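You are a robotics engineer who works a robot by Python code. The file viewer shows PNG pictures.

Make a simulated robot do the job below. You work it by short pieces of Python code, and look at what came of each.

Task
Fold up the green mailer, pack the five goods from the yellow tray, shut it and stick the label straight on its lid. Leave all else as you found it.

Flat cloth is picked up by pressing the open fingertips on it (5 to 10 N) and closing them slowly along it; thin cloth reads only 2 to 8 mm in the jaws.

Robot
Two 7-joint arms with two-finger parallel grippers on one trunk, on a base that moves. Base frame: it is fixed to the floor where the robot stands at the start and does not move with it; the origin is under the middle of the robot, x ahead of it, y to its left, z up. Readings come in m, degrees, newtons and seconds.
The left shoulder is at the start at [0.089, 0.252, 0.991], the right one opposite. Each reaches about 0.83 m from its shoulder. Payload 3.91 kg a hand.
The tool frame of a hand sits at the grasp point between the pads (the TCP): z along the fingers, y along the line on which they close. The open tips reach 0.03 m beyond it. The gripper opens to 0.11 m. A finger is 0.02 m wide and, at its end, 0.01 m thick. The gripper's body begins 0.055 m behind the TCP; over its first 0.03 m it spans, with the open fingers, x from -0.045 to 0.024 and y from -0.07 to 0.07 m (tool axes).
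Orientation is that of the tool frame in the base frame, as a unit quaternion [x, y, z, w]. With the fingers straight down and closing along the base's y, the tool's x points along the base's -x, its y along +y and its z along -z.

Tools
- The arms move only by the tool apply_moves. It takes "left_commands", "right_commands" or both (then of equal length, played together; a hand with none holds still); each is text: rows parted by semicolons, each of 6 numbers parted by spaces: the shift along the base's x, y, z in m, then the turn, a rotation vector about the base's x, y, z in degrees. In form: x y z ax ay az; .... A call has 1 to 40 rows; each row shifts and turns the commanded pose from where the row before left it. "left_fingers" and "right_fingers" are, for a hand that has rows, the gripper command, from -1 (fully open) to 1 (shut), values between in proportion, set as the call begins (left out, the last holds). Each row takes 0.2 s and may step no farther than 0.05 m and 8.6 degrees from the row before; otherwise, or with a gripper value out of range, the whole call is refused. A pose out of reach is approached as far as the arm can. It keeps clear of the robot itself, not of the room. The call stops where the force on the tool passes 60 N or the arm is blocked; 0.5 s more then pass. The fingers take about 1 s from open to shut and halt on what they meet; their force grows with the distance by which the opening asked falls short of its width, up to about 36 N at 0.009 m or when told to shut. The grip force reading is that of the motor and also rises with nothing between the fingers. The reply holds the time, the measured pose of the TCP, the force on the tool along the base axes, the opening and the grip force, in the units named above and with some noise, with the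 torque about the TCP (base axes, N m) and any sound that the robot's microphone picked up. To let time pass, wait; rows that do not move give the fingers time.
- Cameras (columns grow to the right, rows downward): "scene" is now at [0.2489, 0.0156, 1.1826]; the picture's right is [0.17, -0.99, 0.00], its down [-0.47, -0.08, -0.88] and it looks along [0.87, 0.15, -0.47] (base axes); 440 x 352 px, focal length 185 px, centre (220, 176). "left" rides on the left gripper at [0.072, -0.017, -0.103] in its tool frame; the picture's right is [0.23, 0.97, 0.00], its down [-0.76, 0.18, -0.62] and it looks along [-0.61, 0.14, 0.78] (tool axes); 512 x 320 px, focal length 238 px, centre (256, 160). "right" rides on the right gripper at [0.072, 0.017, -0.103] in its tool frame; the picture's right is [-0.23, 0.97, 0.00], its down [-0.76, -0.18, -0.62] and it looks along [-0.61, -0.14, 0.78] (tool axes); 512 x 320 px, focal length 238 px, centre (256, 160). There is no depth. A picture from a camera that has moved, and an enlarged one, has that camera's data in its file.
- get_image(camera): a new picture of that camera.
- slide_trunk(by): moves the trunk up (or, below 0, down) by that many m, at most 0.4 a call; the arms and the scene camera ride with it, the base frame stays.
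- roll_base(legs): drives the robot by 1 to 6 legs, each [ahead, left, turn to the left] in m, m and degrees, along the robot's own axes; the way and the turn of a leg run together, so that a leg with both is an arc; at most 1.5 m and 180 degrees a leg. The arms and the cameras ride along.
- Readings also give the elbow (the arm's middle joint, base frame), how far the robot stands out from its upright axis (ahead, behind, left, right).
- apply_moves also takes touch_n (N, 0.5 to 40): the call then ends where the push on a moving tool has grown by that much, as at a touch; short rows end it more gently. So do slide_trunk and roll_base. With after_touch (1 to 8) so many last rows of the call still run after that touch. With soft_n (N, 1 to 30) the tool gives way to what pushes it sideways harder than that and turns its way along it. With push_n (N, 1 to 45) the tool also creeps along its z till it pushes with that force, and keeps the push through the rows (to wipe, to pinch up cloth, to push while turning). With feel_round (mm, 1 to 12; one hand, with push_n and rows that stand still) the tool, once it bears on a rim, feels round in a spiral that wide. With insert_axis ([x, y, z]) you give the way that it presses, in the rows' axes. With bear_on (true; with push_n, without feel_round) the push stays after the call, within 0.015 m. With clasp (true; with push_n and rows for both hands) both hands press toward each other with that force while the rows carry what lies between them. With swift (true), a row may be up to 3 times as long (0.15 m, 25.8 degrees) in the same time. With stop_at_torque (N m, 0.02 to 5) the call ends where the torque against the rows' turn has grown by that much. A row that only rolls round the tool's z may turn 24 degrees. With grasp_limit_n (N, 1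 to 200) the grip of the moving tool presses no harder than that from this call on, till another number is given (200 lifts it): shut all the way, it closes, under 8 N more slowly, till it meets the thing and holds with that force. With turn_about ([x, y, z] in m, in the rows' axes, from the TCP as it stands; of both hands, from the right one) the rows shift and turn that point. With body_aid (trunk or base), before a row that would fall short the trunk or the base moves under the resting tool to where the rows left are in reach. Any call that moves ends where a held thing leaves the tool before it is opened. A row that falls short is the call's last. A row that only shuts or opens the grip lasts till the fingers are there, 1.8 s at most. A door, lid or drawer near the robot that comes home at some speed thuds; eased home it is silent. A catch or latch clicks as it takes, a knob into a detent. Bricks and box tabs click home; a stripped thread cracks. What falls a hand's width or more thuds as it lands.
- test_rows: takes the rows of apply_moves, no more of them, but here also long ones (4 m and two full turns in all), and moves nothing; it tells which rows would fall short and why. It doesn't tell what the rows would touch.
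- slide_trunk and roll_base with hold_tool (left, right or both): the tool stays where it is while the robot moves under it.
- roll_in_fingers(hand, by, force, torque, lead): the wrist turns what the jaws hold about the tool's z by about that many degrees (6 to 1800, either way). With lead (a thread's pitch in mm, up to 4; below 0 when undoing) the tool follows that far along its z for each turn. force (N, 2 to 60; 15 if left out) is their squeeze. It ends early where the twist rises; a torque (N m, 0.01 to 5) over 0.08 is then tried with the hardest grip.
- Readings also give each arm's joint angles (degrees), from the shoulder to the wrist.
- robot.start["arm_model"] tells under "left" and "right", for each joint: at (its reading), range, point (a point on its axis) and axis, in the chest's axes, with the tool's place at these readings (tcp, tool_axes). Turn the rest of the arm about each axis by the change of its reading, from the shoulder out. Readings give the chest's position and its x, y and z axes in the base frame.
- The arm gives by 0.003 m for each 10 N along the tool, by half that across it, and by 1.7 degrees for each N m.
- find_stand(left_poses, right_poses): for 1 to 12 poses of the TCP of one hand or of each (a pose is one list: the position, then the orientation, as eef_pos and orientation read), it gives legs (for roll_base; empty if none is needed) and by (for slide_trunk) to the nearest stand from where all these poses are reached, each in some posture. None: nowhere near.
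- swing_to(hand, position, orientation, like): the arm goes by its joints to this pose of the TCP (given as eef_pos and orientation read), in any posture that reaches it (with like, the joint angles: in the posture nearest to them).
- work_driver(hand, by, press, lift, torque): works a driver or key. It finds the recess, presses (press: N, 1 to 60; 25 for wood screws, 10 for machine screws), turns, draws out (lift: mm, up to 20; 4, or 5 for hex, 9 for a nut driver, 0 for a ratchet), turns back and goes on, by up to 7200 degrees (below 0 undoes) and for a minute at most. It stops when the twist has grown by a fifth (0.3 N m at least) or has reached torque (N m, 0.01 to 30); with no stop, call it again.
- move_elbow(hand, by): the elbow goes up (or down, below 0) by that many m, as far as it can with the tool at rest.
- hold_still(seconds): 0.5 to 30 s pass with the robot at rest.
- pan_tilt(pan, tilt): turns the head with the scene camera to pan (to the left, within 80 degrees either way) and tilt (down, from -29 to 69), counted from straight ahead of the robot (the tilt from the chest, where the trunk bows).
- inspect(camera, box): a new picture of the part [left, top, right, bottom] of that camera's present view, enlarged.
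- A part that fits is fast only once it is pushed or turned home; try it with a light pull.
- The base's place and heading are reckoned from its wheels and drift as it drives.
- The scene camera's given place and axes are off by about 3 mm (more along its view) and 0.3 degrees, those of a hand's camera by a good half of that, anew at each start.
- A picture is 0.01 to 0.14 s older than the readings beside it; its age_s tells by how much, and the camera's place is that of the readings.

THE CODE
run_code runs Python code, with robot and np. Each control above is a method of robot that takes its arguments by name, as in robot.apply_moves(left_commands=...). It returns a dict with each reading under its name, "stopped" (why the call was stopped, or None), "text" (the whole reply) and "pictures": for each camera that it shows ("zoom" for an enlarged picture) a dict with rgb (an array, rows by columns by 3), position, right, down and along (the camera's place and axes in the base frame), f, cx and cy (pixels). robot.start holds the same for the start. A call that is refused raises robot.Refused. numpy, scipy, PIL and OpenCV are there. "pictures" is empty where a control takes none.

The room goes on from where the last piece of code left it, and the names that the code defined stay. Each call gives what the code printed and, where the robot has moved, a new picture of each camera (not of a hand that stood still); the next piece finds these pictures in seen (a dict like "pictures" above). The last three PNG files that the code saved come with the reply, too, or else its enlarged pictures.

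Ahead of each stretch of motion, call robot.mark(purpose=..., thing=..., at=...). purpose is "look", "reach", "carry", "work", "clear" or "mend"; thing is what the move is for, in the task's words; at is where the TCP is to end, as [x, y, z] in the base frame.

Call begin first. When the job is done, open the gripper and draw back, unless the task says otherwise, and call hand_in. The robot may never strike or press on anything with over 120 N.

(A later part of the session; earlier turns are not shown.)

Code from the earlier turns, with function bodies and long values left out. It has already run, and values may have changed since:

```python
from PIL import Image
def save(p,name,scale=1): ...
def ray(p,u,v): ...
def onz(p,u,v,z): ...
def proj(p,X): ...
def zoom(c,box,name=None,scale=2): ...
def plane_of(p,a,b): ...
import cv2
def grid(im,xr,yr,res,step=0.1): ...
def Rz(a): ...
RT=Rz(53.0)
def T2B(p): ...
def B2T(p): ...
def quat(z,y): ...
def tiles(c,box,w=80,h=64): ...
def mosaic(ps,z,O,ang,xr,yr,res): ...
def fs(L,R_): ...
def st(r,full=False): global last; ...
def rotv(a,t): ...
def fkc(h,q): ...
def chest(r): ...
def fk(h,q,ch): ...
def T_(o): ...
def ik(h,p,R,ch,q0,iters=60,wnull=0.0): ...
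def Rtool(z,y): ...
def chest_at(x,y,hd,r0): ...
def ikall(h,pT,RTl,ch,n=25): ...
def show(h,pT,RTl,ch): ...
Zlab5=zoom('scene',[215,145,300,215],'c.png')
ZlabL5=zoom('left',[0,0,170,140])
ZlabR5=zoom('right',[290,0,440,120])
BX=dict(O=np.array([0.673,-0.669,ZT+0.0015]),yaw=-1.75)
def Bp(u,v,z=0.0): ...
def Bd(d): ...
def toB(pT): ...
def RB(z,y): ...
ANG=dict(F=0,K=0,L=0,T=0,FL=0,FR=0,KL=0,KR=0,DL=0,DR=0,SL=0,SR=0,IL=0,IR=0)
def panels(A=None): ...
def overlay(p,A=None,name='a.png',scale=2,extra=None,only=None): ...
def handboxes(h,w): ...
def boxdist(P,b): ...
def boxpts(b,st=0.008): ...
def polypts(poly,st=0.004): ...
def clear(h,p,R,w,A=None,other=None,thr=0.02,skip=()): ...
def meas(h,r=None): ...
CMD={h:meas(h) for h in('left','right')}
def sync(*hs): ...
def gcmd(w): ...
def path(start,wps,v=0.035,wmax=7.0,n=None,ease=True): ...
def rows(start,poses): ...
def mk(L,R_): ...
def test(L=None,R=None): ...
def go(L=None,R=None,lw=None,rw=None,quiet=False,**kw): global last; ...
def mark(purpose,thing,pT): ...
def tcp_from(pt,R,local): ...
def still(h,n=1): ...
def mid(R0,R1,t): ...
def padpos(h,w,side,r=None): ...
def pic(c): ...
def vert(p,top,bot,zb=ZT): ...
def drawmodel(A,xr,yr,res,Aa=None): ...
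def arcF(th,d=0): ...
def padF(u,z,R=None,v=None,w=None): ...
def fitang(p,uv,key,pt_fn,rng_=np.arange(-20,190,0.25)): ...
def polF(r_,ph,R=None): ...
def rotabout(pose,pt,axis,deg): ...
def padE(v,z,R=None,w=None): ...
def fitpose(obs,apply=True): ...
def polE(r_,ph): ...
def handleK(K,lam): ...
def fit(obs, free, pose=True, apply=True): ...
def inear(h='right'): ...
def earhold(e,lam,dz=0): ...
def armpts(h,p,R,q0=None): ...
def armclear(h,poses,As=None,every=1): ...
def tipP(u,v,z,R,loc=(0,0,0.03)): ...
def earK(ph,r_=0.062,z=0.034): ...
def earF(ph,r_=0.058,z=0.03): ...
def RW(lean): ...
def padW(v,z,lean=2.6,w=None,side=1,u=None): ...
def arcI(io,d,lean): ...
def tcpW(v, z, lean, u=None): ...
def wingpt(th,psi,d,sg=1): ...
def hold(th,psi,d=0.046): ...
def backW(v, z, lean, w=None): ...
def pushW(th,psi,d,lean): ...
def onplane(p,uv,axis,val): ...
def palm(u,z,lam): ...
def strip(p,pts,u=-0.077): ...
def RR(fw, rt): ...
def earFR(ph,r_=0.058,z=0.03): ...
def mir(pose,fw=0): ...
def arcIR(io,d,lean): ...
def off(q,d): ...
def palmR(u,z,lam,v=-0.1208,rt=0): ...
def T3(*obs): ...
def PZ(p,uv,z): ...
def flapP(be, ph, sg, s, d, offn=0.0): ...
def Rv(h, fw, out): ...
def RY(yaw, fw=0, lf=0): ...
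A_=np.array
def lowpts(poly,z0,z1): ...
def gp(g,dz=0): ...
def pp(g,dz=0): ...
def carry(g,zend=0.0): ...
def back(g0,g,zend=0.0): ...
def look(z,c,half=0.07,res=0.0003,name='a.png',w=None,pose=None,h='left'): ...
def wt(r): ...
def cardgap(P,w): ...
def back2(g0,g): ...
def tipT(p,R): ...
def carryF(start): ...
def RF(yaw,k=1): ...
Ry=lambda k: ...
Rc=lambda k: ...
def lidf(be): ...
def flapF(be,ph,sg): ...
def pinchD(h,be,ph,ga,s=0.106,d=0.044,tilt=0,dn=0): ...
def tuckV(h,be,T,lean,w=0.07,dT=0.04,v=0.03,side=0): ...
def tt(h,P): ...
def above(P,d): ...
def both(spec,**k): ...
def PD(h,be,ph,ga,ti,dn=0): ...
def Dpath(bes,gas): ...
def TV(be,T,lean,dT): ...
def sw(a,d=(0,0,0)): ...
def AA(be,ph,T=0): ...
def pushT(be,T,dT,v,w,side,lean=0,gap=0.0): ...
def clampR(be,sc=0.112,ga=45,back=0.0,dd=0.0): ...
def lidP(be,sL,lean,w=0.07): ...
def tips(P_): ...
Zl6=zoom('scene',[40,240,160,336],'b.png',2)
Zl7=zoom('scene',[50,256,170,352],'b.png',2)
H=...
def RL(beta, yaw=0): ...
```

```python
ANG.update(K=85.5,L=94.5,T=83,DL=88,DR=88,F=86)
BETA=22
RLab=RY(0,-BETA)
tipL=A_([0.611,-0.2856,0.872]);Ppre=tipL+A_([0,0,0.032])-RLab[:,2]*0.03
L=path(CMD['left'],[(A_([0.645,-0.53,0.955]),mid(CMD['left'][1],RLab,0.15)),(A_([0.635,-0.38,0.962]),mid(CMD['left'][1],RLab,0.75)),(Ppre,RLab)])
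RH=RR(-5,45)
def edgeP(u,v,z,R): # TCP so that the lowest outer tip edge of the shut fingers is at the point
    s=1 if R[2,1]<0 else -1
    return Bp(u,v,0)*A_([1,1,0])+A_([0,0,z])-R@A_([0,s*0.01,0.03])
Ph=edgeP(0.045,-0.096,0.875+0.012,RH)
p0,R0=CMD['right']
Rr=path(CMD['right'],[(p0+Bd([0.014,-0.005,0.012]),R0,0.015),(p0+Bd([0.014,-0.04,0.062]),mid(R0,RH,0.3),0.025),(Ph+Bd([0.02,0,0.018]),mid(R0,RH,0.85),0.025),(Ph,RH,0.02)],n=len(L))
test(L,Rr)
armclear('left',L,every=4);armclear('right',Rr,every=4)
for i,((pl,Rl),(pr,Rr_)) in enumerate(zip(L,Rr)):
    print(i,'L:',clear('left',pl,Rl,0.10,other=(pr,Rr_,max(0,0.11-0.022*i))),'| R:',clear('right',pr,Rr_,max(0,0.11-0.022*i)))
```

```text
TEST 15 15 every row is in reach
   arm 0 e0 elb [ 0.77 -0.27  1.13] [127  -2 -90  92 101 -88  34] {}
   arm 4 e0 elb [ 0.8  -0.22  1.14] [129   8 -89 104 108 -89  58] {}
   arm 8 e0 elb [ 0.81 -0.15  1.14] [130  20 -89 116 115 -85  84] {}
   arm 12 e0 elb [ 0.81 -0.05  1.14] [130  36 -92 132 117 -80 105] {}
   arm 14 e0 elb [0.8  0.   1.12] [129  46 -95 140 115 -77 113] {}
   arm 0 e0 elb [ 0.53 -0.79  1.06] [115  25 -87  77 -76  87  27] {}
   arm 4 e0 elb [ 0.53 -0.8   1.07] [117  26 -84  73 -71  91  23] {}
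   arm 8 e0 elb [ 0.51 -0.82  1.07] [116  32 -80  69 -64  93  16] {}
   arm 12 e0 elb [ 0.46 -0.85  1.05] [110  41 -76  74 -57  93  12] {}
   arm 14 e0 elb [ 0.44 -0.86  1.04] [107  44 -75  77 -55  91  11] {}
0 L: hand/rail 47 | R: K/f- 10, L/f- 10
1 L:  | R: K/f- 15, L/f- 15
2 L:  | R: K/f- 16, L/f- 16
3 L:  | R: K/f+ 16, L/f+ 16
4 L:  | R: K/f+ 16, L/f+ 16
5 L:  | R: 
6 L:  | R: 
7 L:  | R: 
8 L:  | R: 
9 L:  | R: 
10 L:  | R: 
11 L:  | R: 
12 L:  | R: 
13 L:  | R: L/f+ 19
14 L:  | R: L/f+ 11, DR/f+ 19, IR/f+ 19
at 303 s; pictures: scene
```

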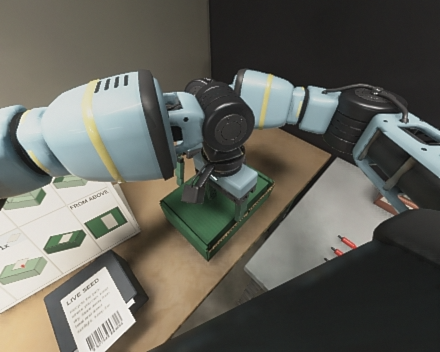

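```python
test(L+path((Ppre,RLab),[(Ppre-A_([0,0,0.036]),RLab)]),Rr)
mark('reach','label',Ppre)
r=go(L,Rr,lw=0.10,rw=0.0,grasp_limit_n=5)
```

```text
TEST 17 15 every row is in reach
  left err mm [-0.1 -0.8 -2.1] deg [-0.1  0.2 -0.4]
  right err mm [-0.9 -1.3  4.3] deg [-0.2 -0.6 -0.4]
L T[0.6221, -0.2864, 0.9297] F[0.8, 0.4, 0.3] w=0.0998 g=0.1 elbT[0.8, 0.0, 1.13] q[131, 46, -97, 139, 116, -76, 112]
R T[0.7345, -0.7097, 0.9195] F[0.8, -2.4, 12.3] w=0.0484 g=0.1 elbT[0.44, -0.86, 1.04] q[108, 45, -75, 78, -55, 90, 11]
  stopped: None | t: 306.6 | left joints allow a turn about the tool's z of: [290.0, -80.0] | right joints allow a turn about the tool's z of: [170.0, -190.0]
at 307 s; pictures: scene, right, left
```

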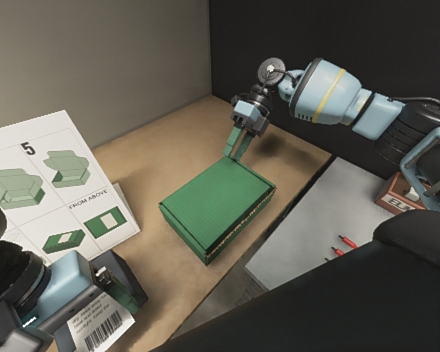

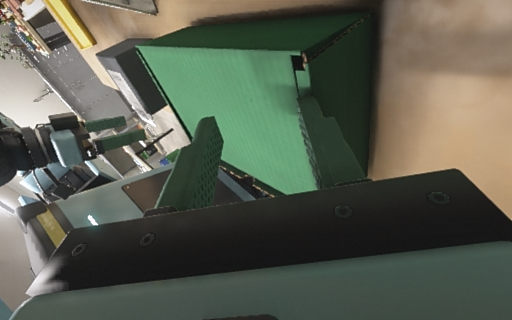

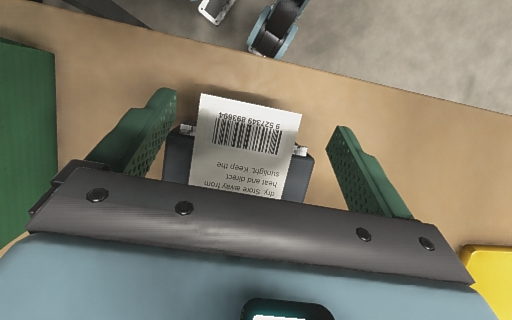

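```python
Zb8=zoom('scene',[150,140,290,270],'a.png',2)
Zr8=zoom('right',[230,20,420,200],'b.png',2)
Zl8=zoom('left',[160,70,352,190],'c.png',2)
print(robot.get_image(camera='right')['text'])
```

```text
taken
at 309 s; pictures: a.png, b.png, c.png
```

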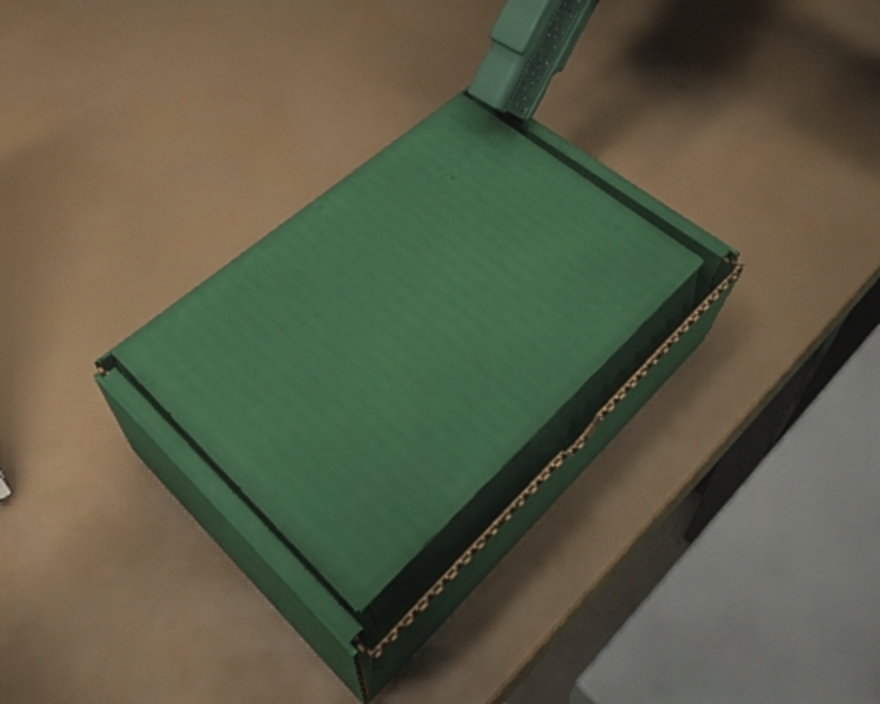

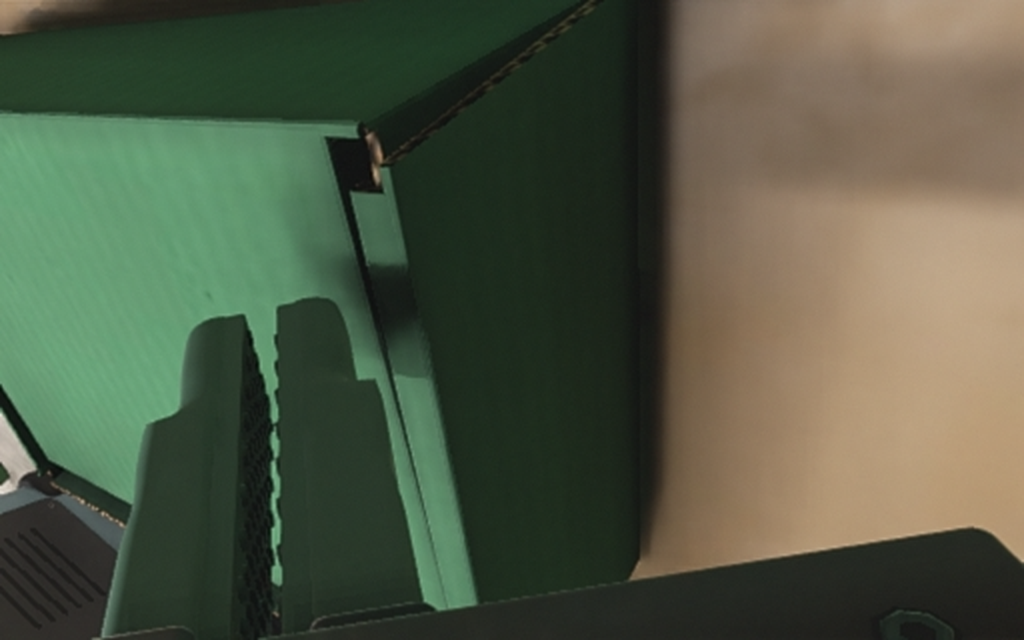

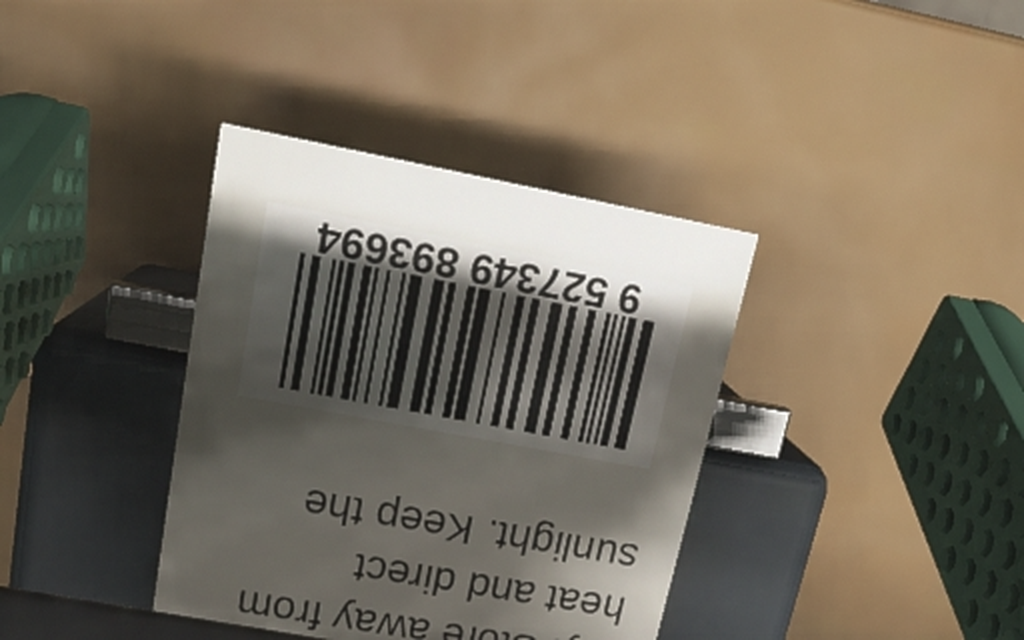

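```python
print('FR',T3((Zl8,(222,123)),(Zl7,(627,479))))
print('lipR',T3((Zl8,(110,286)),(Zl7,(622,340))))
for z in(0.872,0.874,0.876,0.878):
    Q=[B2T(onz(Zl8,u/2,v/2,z)) for u,v in[(222,123),(758,235),(154,611),(659,639),(110,286),(790,410)]]
    print(z,np.round(np.array(Q)[:,:2],4).tolist(),'w %.4f lip %.4f'%(np.linalg.norm(Q[0]-Q[1]),np.linalg.norm(Q[4]-Q[5])),'yaw',np.round([np.degrees(np.arctan2(*(Q[2]-Q[0])[[1,0]])),np.degrees(np.arctan2(*(Q[3]-Q[1])[[1,0]])),np.degrees(np.arctan2(*(Q[1]-Q[0])[[1,0]]))-90],2))
# finger outline check in the left picture
p=pic('left');P,R=meas('left');im=cv2.resize(p['rgb'],None,fx=2,fy=2,interpolation=cv2.INTER_CUBIC)
for s in(-1,1):
    q=np.array([P+R@A_([x,s*0.0499,z]) for x,z in((-.01,0),(-.01,.03),(.01,.03),(.01,0))])
    cv2.polylines(im,[np.round(proj(p,q@RT.T)*2).astype(np.int32)],False,(255,0,255),1)
Image.fromarray(im).save('a.png')
overlay(Zb8,None,'b.png',only=['L','F','SL','K'])
```

```text
FR (array([ 0.6006, -0.3251,  0.8791]), np.float64(1.6))
lipR (array([ 0.6243, -0.3366,  0.8792]), np.float64(1.3))
0.872 [[0.6014, -0.3262], [0.6015, -0.2504], [0.6731, -0.3263], [0.6649, -0.2497], [0.626, -0.3382], [0.6255, -0.2389]] w 0.0759 lip 0.0993 yaw [-0.06  0.63 -0.09]
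0.874 [[0.6013, -0.326], [0.6015, -0.251], [0.6722, -0.3261], [0.6641, -0.2503], [0.6256, -0.3378], [0.6251, -0.2396]] w 0.0750 lip 0.0982 yaw [-0.06  0.63 -0.09]
0.876 [[0.6012, -0.3257], [0.6014, -0.2515], [0.6713, -0.3258], [0.6633, -0.2509], [0.6253, -0.3374], [0.6248, -0.2404]] w 0.0742 lip 0.0970 yaw [-0.06  0.63 -0.09]
0.878 [[0.6011, -0.3255], [0.6013, -0.2521], [0.6705, -0.3256], [0.6625, -0.2515], [0.6249, -0.337], [0.6244, -0.2411]] w 0.0733 lip 0.0959 yaw [-0.06  0.63 -0.09]
at 309 s; pictures: a.png, b.png
```

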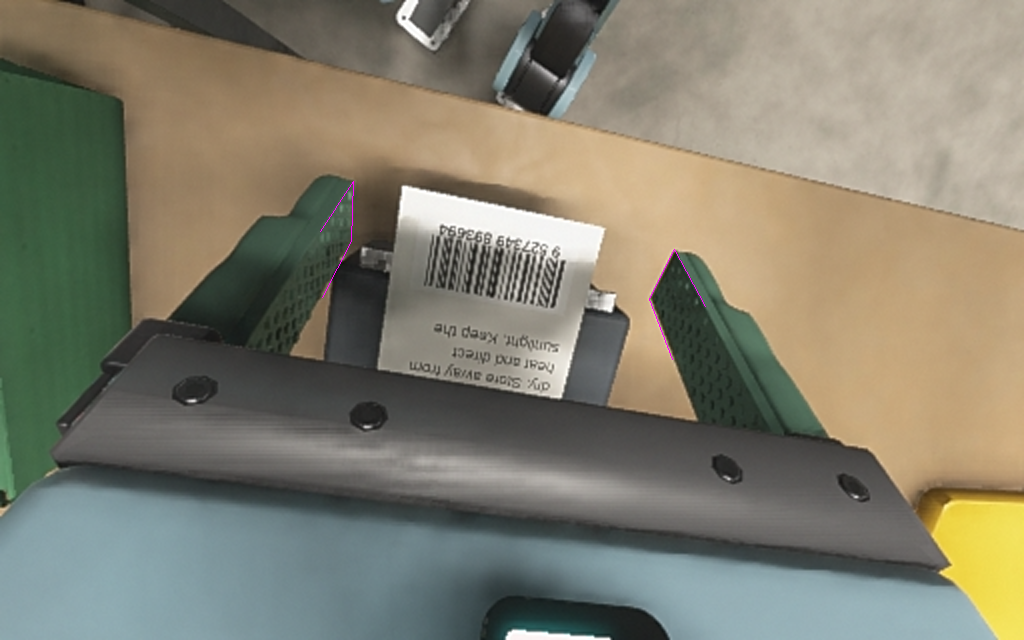

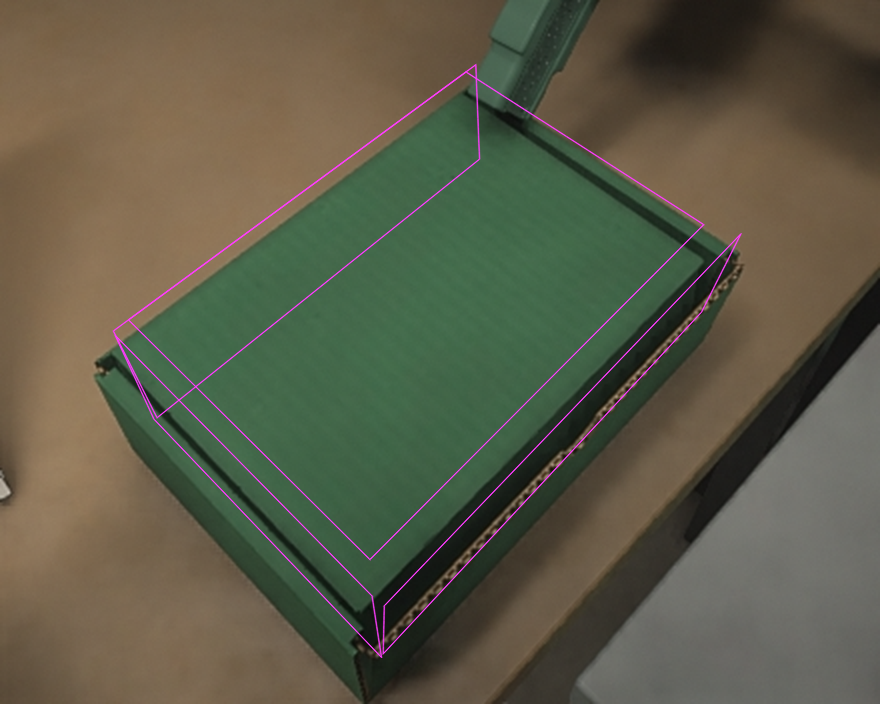

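```python
p=pic('scene')
ts=tiles('scene',[150,145,290,275],80,64)
xr=(0.58,0.80);yr=(-0.73,-0.44);res=0.0003
im=grid(mosaic(ts,0.876,(0,0),53,xr,yr,res),xr,yr,res,0.02);Image.fromarray(im).save('a.png')
for nm,uv in dict(FL=(358,611),FR=(704,259),BL=(112,355),BR=(467,91)).items(): print(nm,np.round(B2T(onz(Zb8,uv[0]/2,uv[1]/2,0.876)),4))
print('BR tri',T3((Zb8,(467,91)),(Zr8,(326,137))))
print('BR right cam',[np.round(B2T(onz(Zr8,326/2,137/2,z)),4) for z in(0.874,0.877)],[np.round(B2T(onz(Zr8,0/2,113/2,z)),4) for z in(0.874,0.877)],np.round(B2T(onz(Zr8,325/2,122/2,0.876)),4))
print(np.round(B2T(onz(Zlab5,197/2,614/2,0.8)),4),[np.round(B2T(onz(Zlab5,207/2,476/2,z)),4) for z in(0.866,0.87,0.874,0.878)])
```

```text
FL [ 0.6017 -0.4745  0.876 ]
FR [ 0.6063 -0.6946  0.876 ]
BL [ 0.7567 -0.4709  0.876 ]
BR [ 0.7621 -0.6969  0.876 ]
BR tri (array([ 0.764 , -0.6986,  0.8736]), np.float64(0.7))
BR right cam [array([ 0.7644, -0.6988,  0.874 ]), array([ 0.766 , -0.7019,  0.877 ])] [array([ 0.7638, -0.5967,  0.874 ]), array([ 0.7654, -0.6031,  0.877 ])] [ 0.7678 -0.7013  0.876 ]
[ 0.6383 -0.2327  0.8   ] [array([ 0.6404, -0.2314,  0.866 ]), array([ 0.6379, -0.2311,  0.87  ]), array([ 0.6353, -0.2308,  0.874 ]), array([ 0.6328, -0.2305,  0.878 ])]
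at 309 s; pictures: a.png
```

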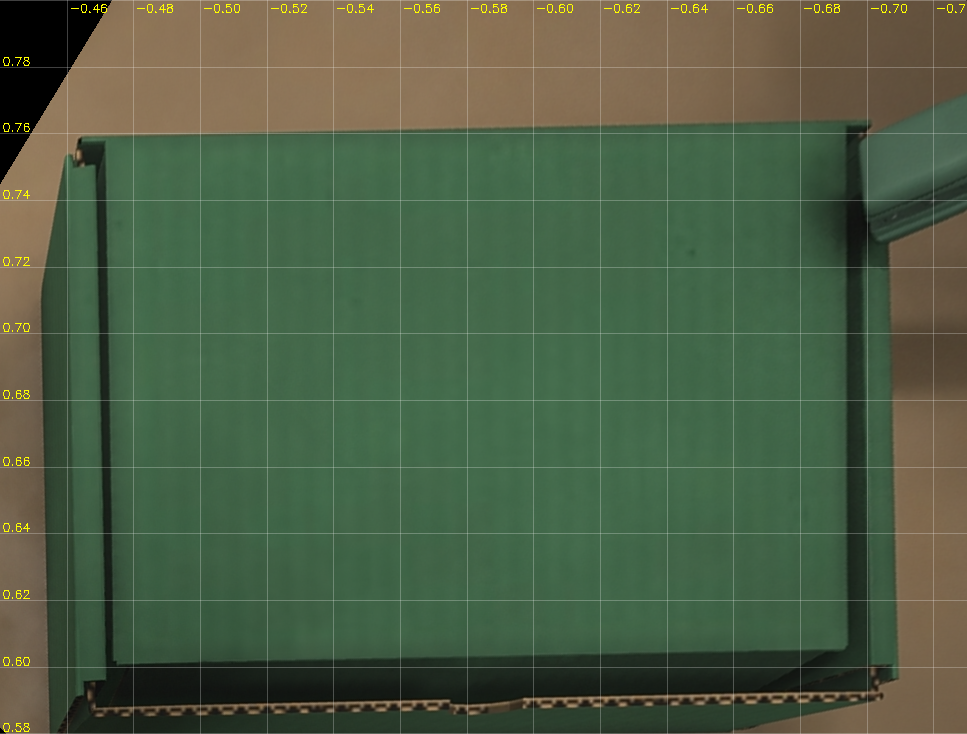

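```python
BX['O'][:2]=[0.674,-0.5845];BX['yaw']=1.2
m=meas('left');e=m[0]-CMD['left'][0]
RLab2=RY(0.5,-BETA)
tipG=A_([0.6095,-0.2882,0.8665]);Pg=tipG-RLab2[:,2]*0.03-e
L=path(CMD['left'],[(Pg,RLab2)],v=0.01)
test(L)
mark('reach','label',Pg+e)
r=go(L,touch_n=4)
Zl9=zoom('left',[150,70,366,205],'a.png',2)
P,R=meas('left');print('tip',np.round(P+R[:,2]*0.03,4))
```

```text
TEST 5 0 every row is in reach
  left err mm [ 1.1 -0.5  0.1] deg [ 0.   0.  -0.5]
L T[0.622, -0.2878, 0.8965] F[-0.2, -0.1, 0.9] w=0.0998 g=0.0 elbT[0.8, -0.0, 1.11] q[127, 45, -100, 140, 109, -74, 113]
R T[0.7343, -0.7082, 0.9137] F[-0.8, 0.8, -0.5] w=0.0000 g=22.0 elbT[0.44, -0.86, 1.04] q[108, 44, -75, 78, -55, 90, 11]
  stopped: None | t: 311.0 | left joints allow a turn about the tool's z of: [290.0, -60.0]
tip [ 0.6107 -0.2878  0.8687]
at 311 s; pictures: scene, right, left, a.png
```

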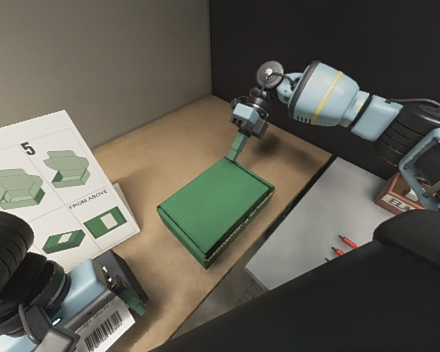

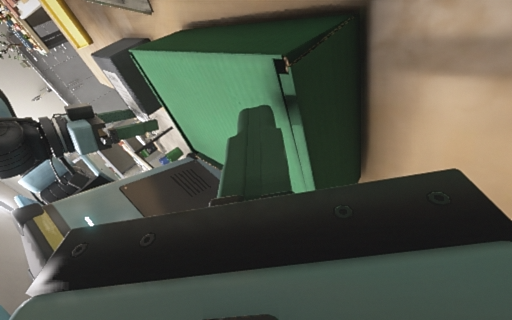

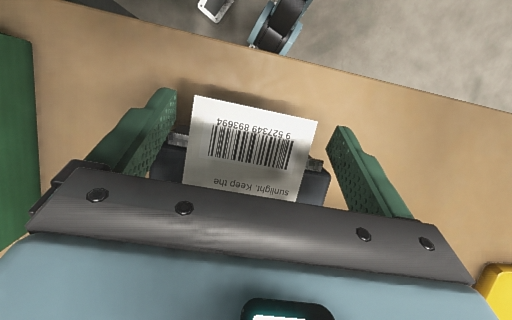

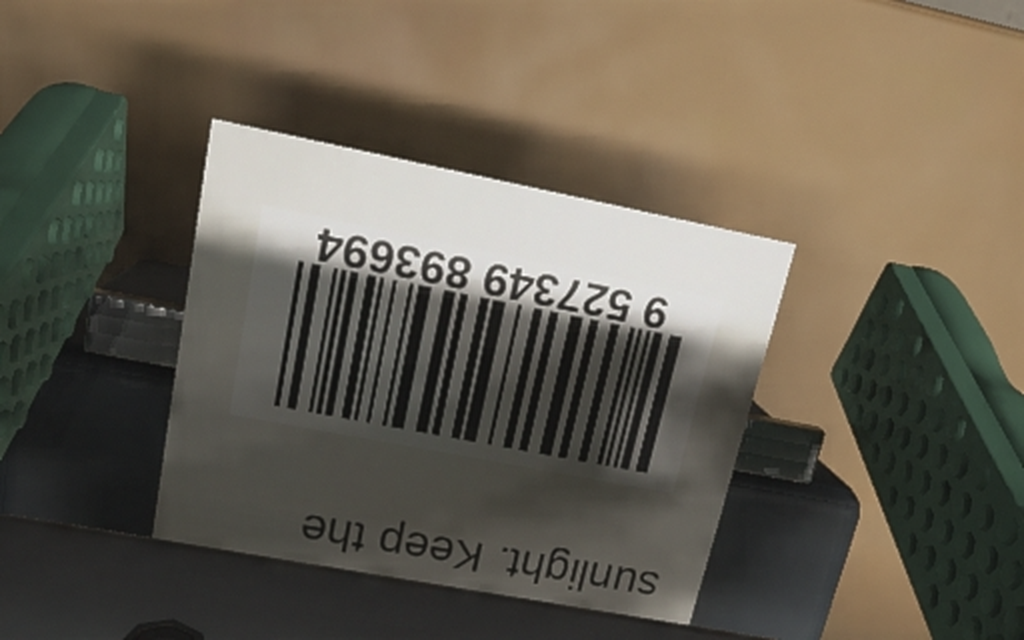

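```python
for z in(0.866,0.868,0.870,0.872,0.874,0.876):
    A8=[B2T(onz(Zl8,u/2,v/2,z)) for u,v in[(222,123),(758,235),(110,286),(790,410)]]
    A9=[B2T(onz(Zl9,u/2,v/2,z)) for u,v in[(212,118.5),(796,244.5),(92,291),(825,430)]]
    print(z,'w8 %.4f w9 %.4f'%(np.linalg.norm(A8[0]-A8[1]),np.linalg.norm(A9[0]-A9[1])),'lip8 %.4f lip9 %.4f'%(np.linalg.norm(A8[2]-A8[3]),np.linalg.norm(A9[2]-A9[3])),np.round(np.array(A9)[:,:2],4).tolist())
Zs9=zoom('scene',[70,270,160,342],'a.png',2)
Zr9=zoom('right',[100,70,196,150],'b.png',2)
```

```text
0.866 w8 0.0784 w9 0.0800 lip8 0.1026 lip9 0.1042 [[0.6025, -0.3265], [0.6027, -0.2466], [0.6276, -0.3388], [0.6277, -0.2346]]
0.868 w8 0.0776 w9 0.0789 lip8 0.1015 lip9 0.1028 [[0.6024, -0.3262], [0.6025, -0.2473], [0.6272, -0.3383], [0.6273, -0.2355]]
0.87 w8 0.0767 w9 0.0779 lip8 0.1004 lip9 0.1014 [[0.6022, -0.3259], [0.6024, -0.2481], [0.6267, -0.3379], [0.6268, -0.2364]]
0.872 w8 0.0759 w9 0.0768 lip8 0.0993 lip9 0.1001 [[0.6021, -0.3256], [0.6023, -0.2488], [0.6263, -0.3374], [0.6264, -0.2373]]
0.874 w8 0.0750 w9 0.0758 lip8 0.0982 lip9 0.0987 [[0.602, -0.3253], [0.6022, -0.2496], [0.6258, -0.3369], [0.6259, -0.2382]]
0.876 w8 0.0742 w9 0.0747 lip8 0.0970 lip9 0.0973 [[0.6019, -0.325], [0.6021, -0.2503], [0.6254, -0.3365], [0.6255, -0.2391]]
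at 311 s; pictures: a.png, b.png
```

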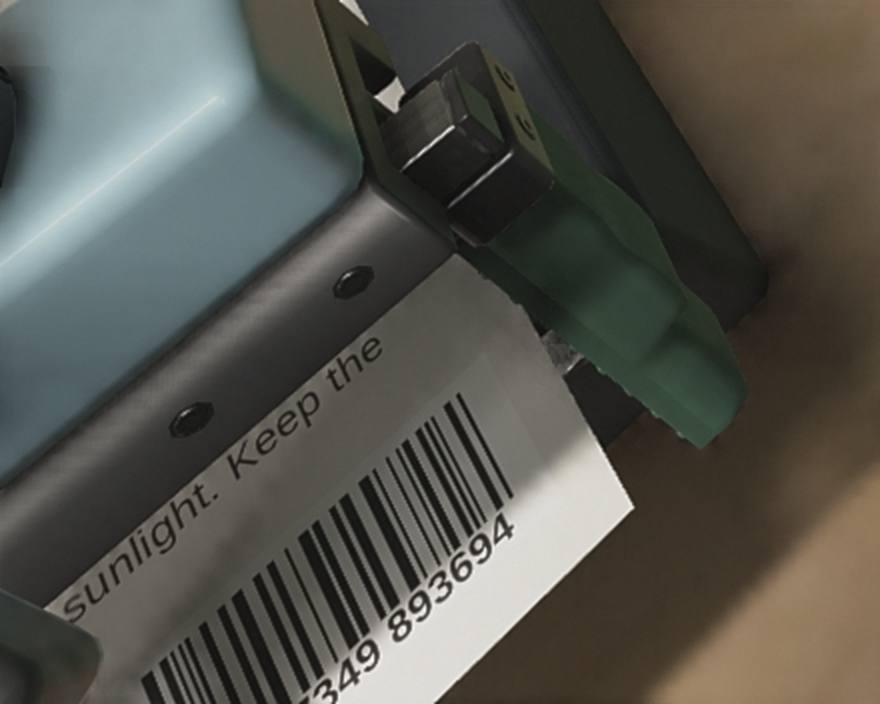

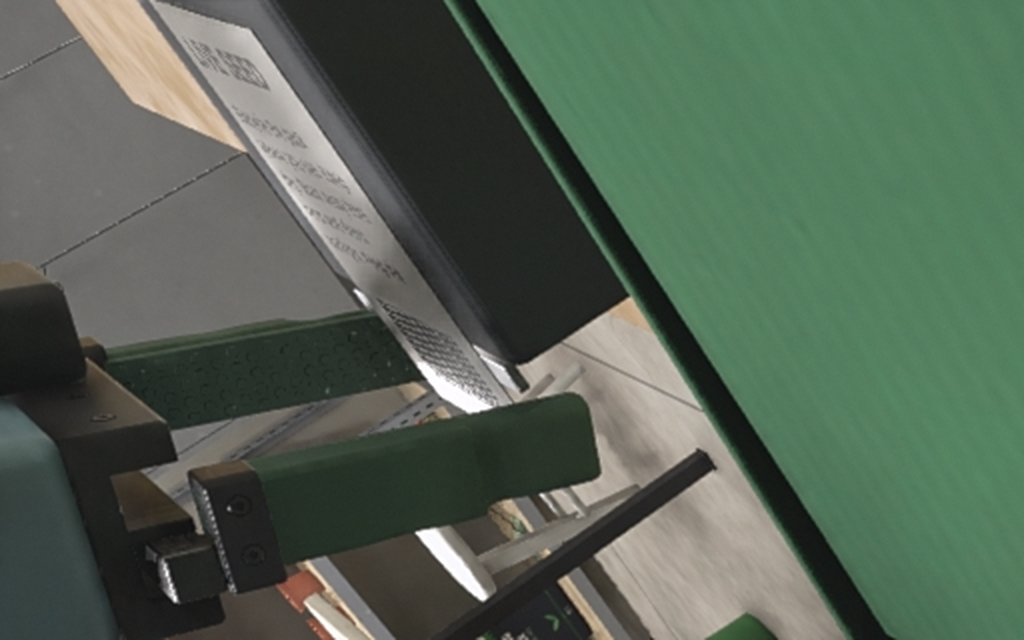

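```python
def onY(p,u,v,Y):
    o,d=ray(p,u/2,v/2);o=B2T(o);d=B2T(d);return o+d*(Y-o[1])/d[1]
print('label back right',np.round(onY(Zr9,250,26,-0.3255),4))
print('label right edge near finger',np.round(onY(Zr9,512,402,-0.3255),4))
print('label left edge',np.round(onY(Zr9,420,378,-0.249),4))
print('lip right front top',np.round(onY(Zr9,521,392,-0.3374),4))
print('right finger tip corners',np.round(onY(Zr9,586,393,-0.341),4),np.round(onY(Zr9,602,478,-0.341),4))
P,R=meas('left');print('model',[np.round(P+R@A_([x,-0.053,0.03]),4) for x in(-.01,.01)])
```

```text
label back right [ 0.7164 -0.3255  0.8737]
label right edge near finger [ 0.6193 -0.3255  0.874 ]
label left edge [ 0.6071 -0.249   0.8754]
lip right front top [ 0.625  -0.3374  0.8732]
right finger tip corners [ 0.6176 -0.341   0.8614] [ 0.5975 -0.341   0.8697]
model [array([ 0.62  , -0.3408,  0.8649]), array([ 0.6015, -0.3408,  0.8724])]
at 311 s; pictures: none, as the robot has not moved
```

```python
p0,R0=CMD['left'];Pq=p0+A_([-0.001,0.0004,0.002])
L=[(Pq,R0)]*9
mark('reach','label',Pq)
r=go(L,lw=0.069,grasp_limit_n=5)
Zl10=zoom('left',[150,70,366,205],'a.png',2)
Zr10=zoom('right',[100,70,196,150],'b.png',2)
```

```text
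left err mm [ 1.6 -1.8  0.2] deg [-0.3  0.2 -0.2]
L T[0.6214, -0.2888, 0.8986] F[-2.0, -4.1, -0.3] w=0.0759 g=3.6 elbT[0.8, -0.0, 1.11] q[127, 45, -100, 140, 110, -74, 113]
R T[0.7336, -0.7093, 0.9132] F[0.3, 0.4, 0.2] w=0.0000 g=21.9 elbT[0.44, -0.86, 1.04] q[108, 44, -75, 78, -55, 90, 11]
  stopped: None | t: 312.9 | left_mean force: [0.4, -0.46, -0.23] | right_mean force: [0.09, -0.04, 0.05] | left joints allow a turn about the tool's z of: [290.0, -60.0]
at 313 s; pictures: scene, left, a.png, b.png
```

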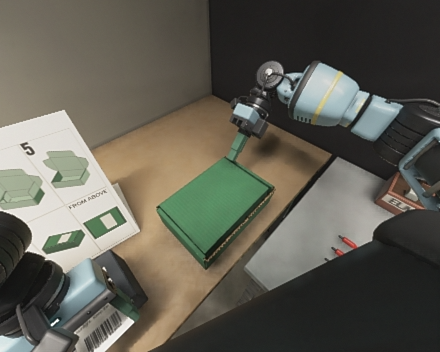

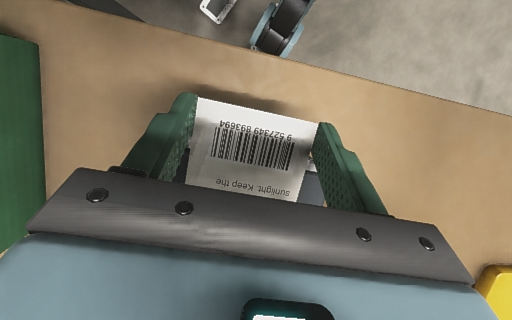

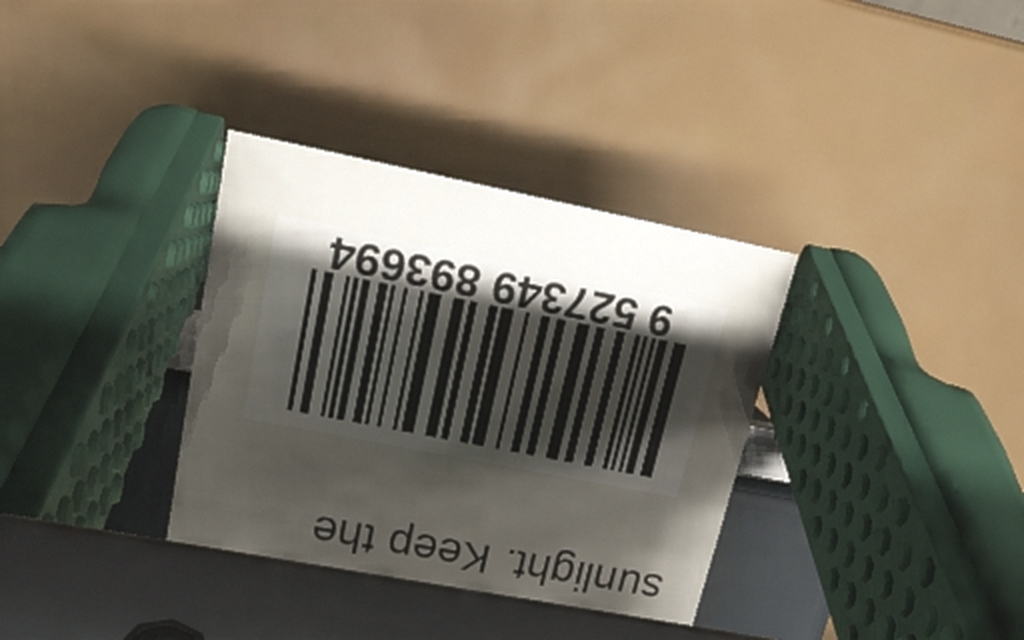

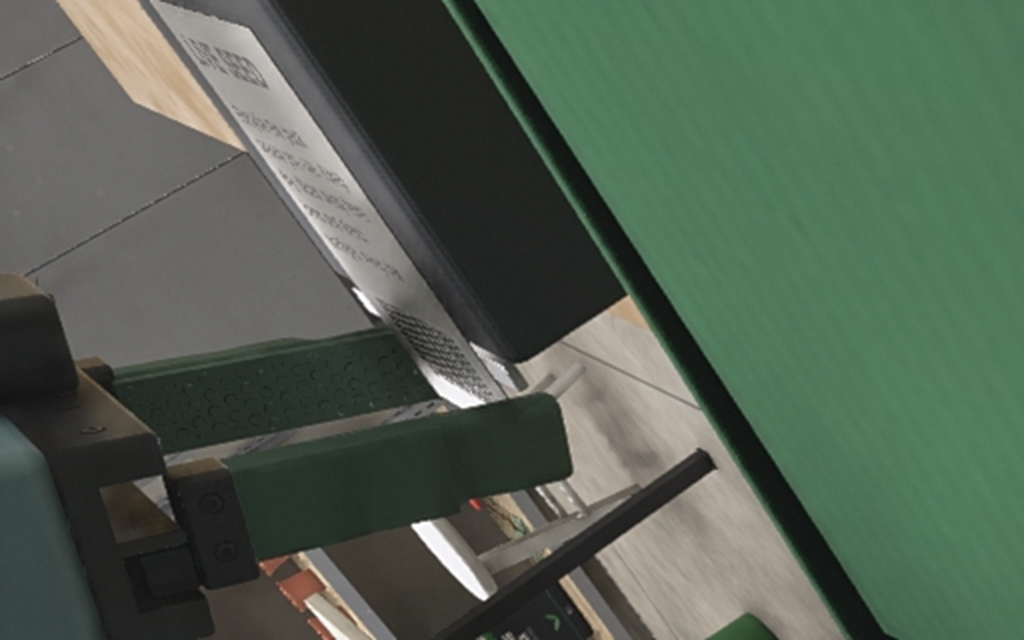

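```python
p0,R0=CMD['left'];Pq=p0+A_([-0.005,0,0.016])
L=[(p0,R0)]*2+path(CMD['left'],[(p0+A_([-0.003,0,0.004]),R0,0.0015),(Pq,R0,0.004)])
mark('carry','label',Pq)
r=go(L,touch_n=6)
Zl11=zoom('left',[150,70,366,205],'a.png',2)
Zr11=zoom('right',[90,60,196,150],'b.png',2)
```

```text
left err mm [ 1.6 -1.1 -3.3] deg [-0.3  0.2 -0.3]
L T[0.6165, -0.288, 0.9111] F[-0.4, -0.4, -0.2] w=0.0697 g=0.1 elbT[0.81, -0.0, 1.12] q[128, 45, -98, 141, 112, -74, 114]
R T[0.7332, -0.7079, 0.9135] F[0.3, 0.5, 0.1] w=0.0000 g=22.2 elbT[0.44, -0.86, 1.04] q[108, 44, -75, 78, -55, 90, 11]
  stopped: stopped in row 10 (left hand): the force on the tool changed by as much as was asked; the commanded pose now lies on the row's line, as far along as the tool got | t: 315.5 | left joints allow a turn about the tool's z of: [290.0, -60.0] | stopped in row 10 (left hand): the force on the tool changed by as much as was asked; the commanded pose now lies on the row's line, as far along as the tool got
at 316 s; pictures: scene, left, a.png, b.png
```

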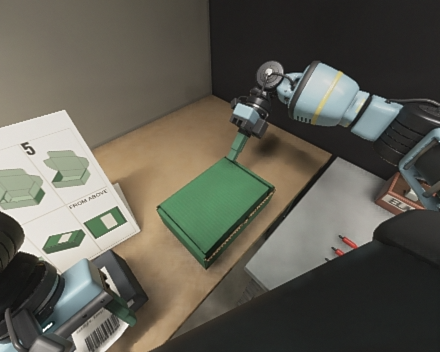

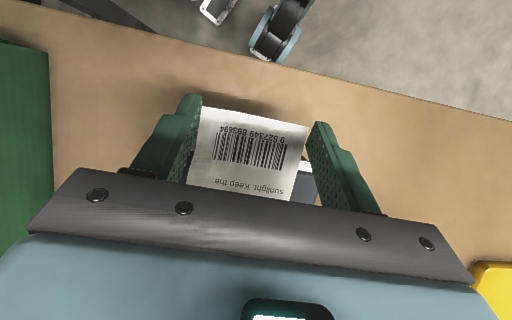

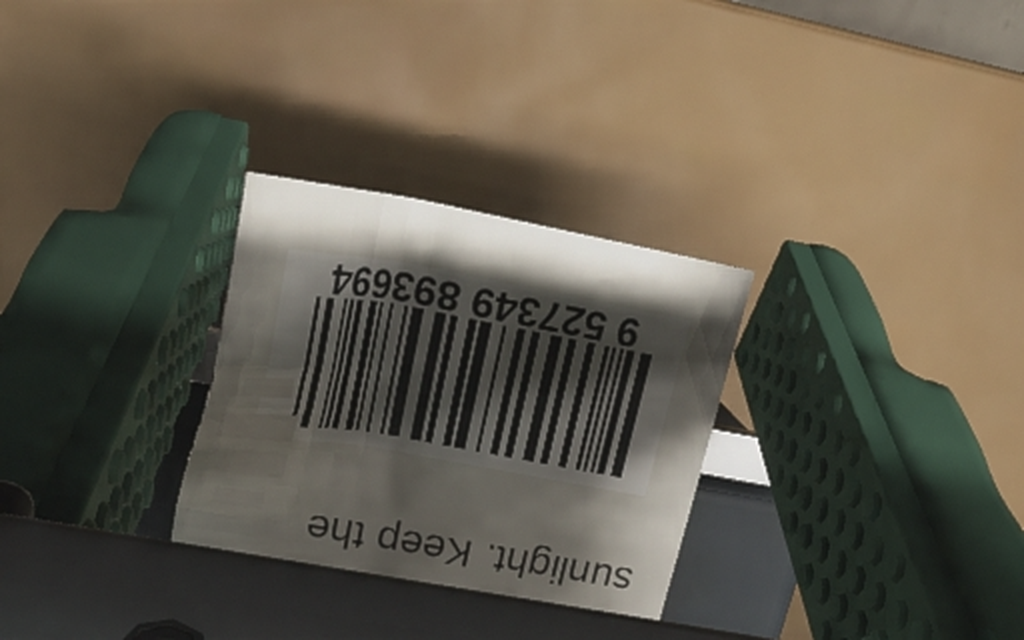

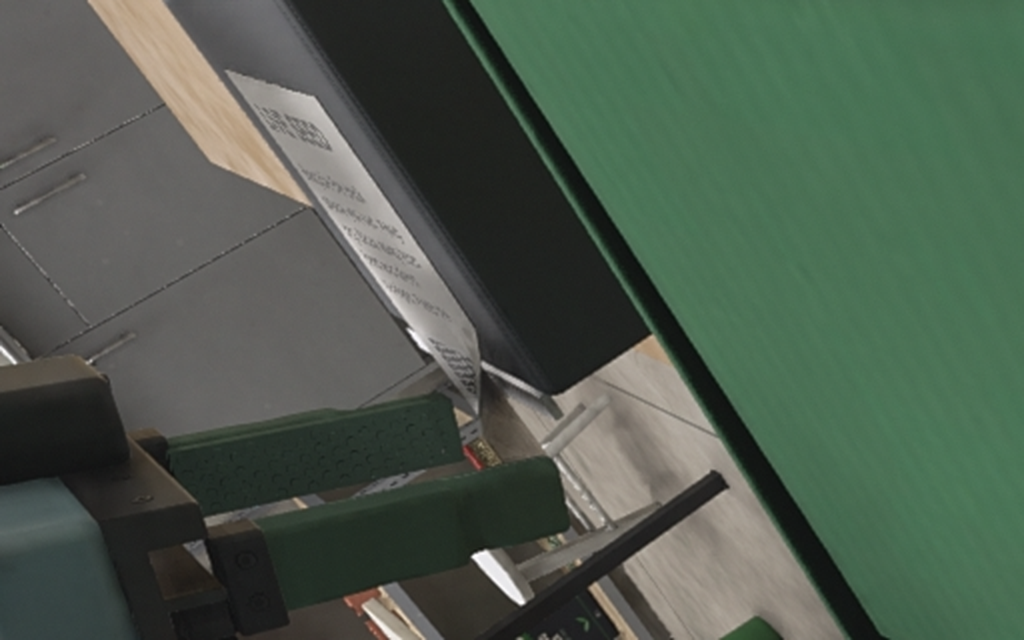

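```python
Zs12=zoom('scene',[70,272,160,344],'a.png',2)
Zr12=zoom('right',[120,85,168,135],'b.png',2)
Zl12=zoom('left',[170,80,340,200],'c.png',2)
print(np.round(onY(Zr11,478,416,-0.325),4),np.round(onY(Zr11,478,416,-0.25),4),np.round(onY(Zr11,478,335,-0.325),4),np.round(onY(Zr11,318,95,-0.325),4))
print('FR?',T3((Zl11,(246,172)),(Zr11,(478,416))),'FL?',T3((Zl11,(753,271)),(Zr11,(478,416))))
```

```text
[ 0.6329 -0.325   0.8873] [ 0.6039 -0.25    0.8745] [ 0.6505 -0.325   0.8751] [ 0.7163 -0.325   0.8735]
FR? (array([ 0.6158, -0.3172,  0.8845]), np.float64(50.8)) FL? (array([ 0.6037, -0.2504,  0.8745]), np.float64(0.9))
at 316 s; pictures: a.png, b.png, c.png
```

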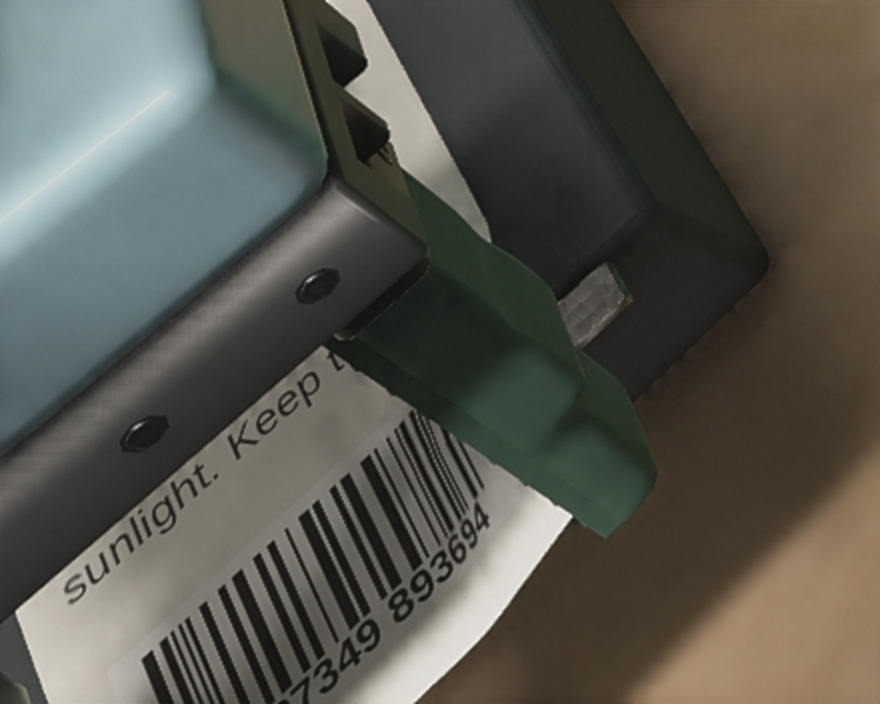

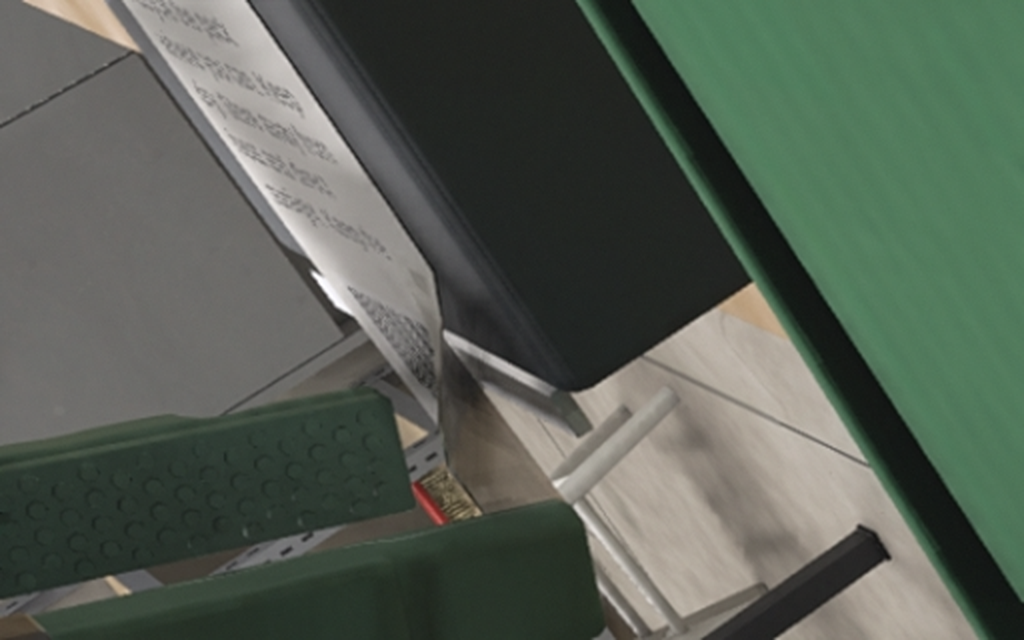

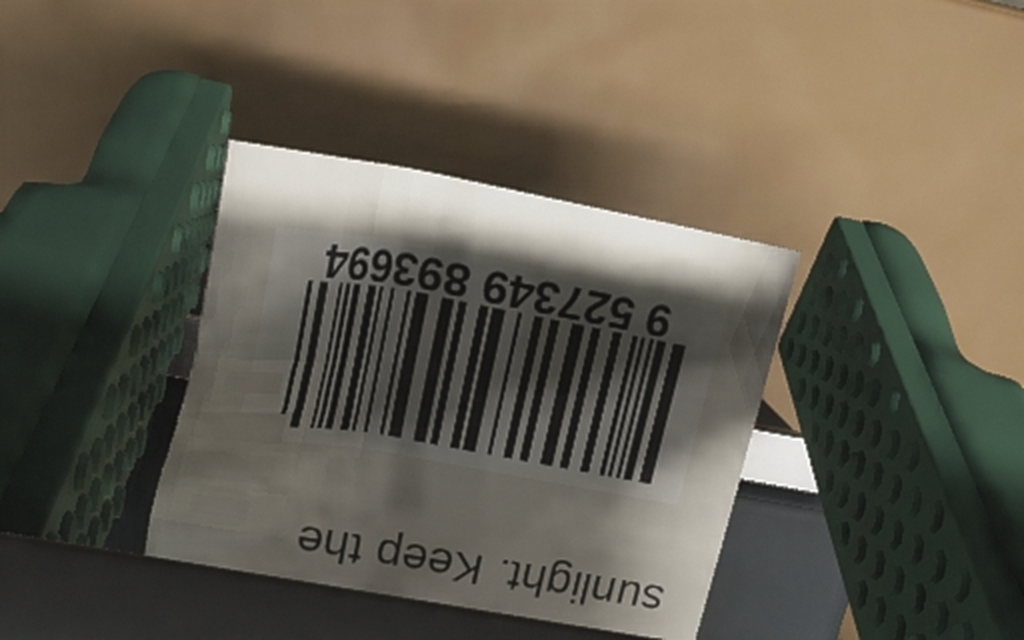

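```python
p0,R0=CMD['left'];Pq=p0+A_([0.0,0,0.0])
mark('mend','label',Pq)
r=go([(Pq,R0)]*4,lw=0.10,grasp_limit_n=200)
Zl13=zoom('left',[150,70,366,205],'a.png',2)
Zr13=zoom('right',[90,60,196,150],'b.png',2)
```

```text
left err mm [0. 0. 0.] deg [0. 0. 0.]
L T[0.6165, -0.288, 0.9111] F[-0.1, 1.6, 0.2] w=0.0999 g=0.0 elbT[0.81, -0.0, 1.12] q[128, 45, -98, 141, 112, -74, 114]
R T[0.7333, -0.7079, 0.9135] F[-1.4, -0.5, -0.1] w=0.0000 g=22.2 elbT[0.44, -0.86, 1.04] q[108, 44, -75, 78, -55, 90, 11]
  stopped: None | t: 316.6 | left_mean force: [-0.11, 0.15, 0.26] | right_mean force: [-0.12, -0.24, 0.01] | left joints allow a turn about the tool's z of: [290.0, -60.0]
at 317 s; pictures: scene, left, a.png, b.png
```

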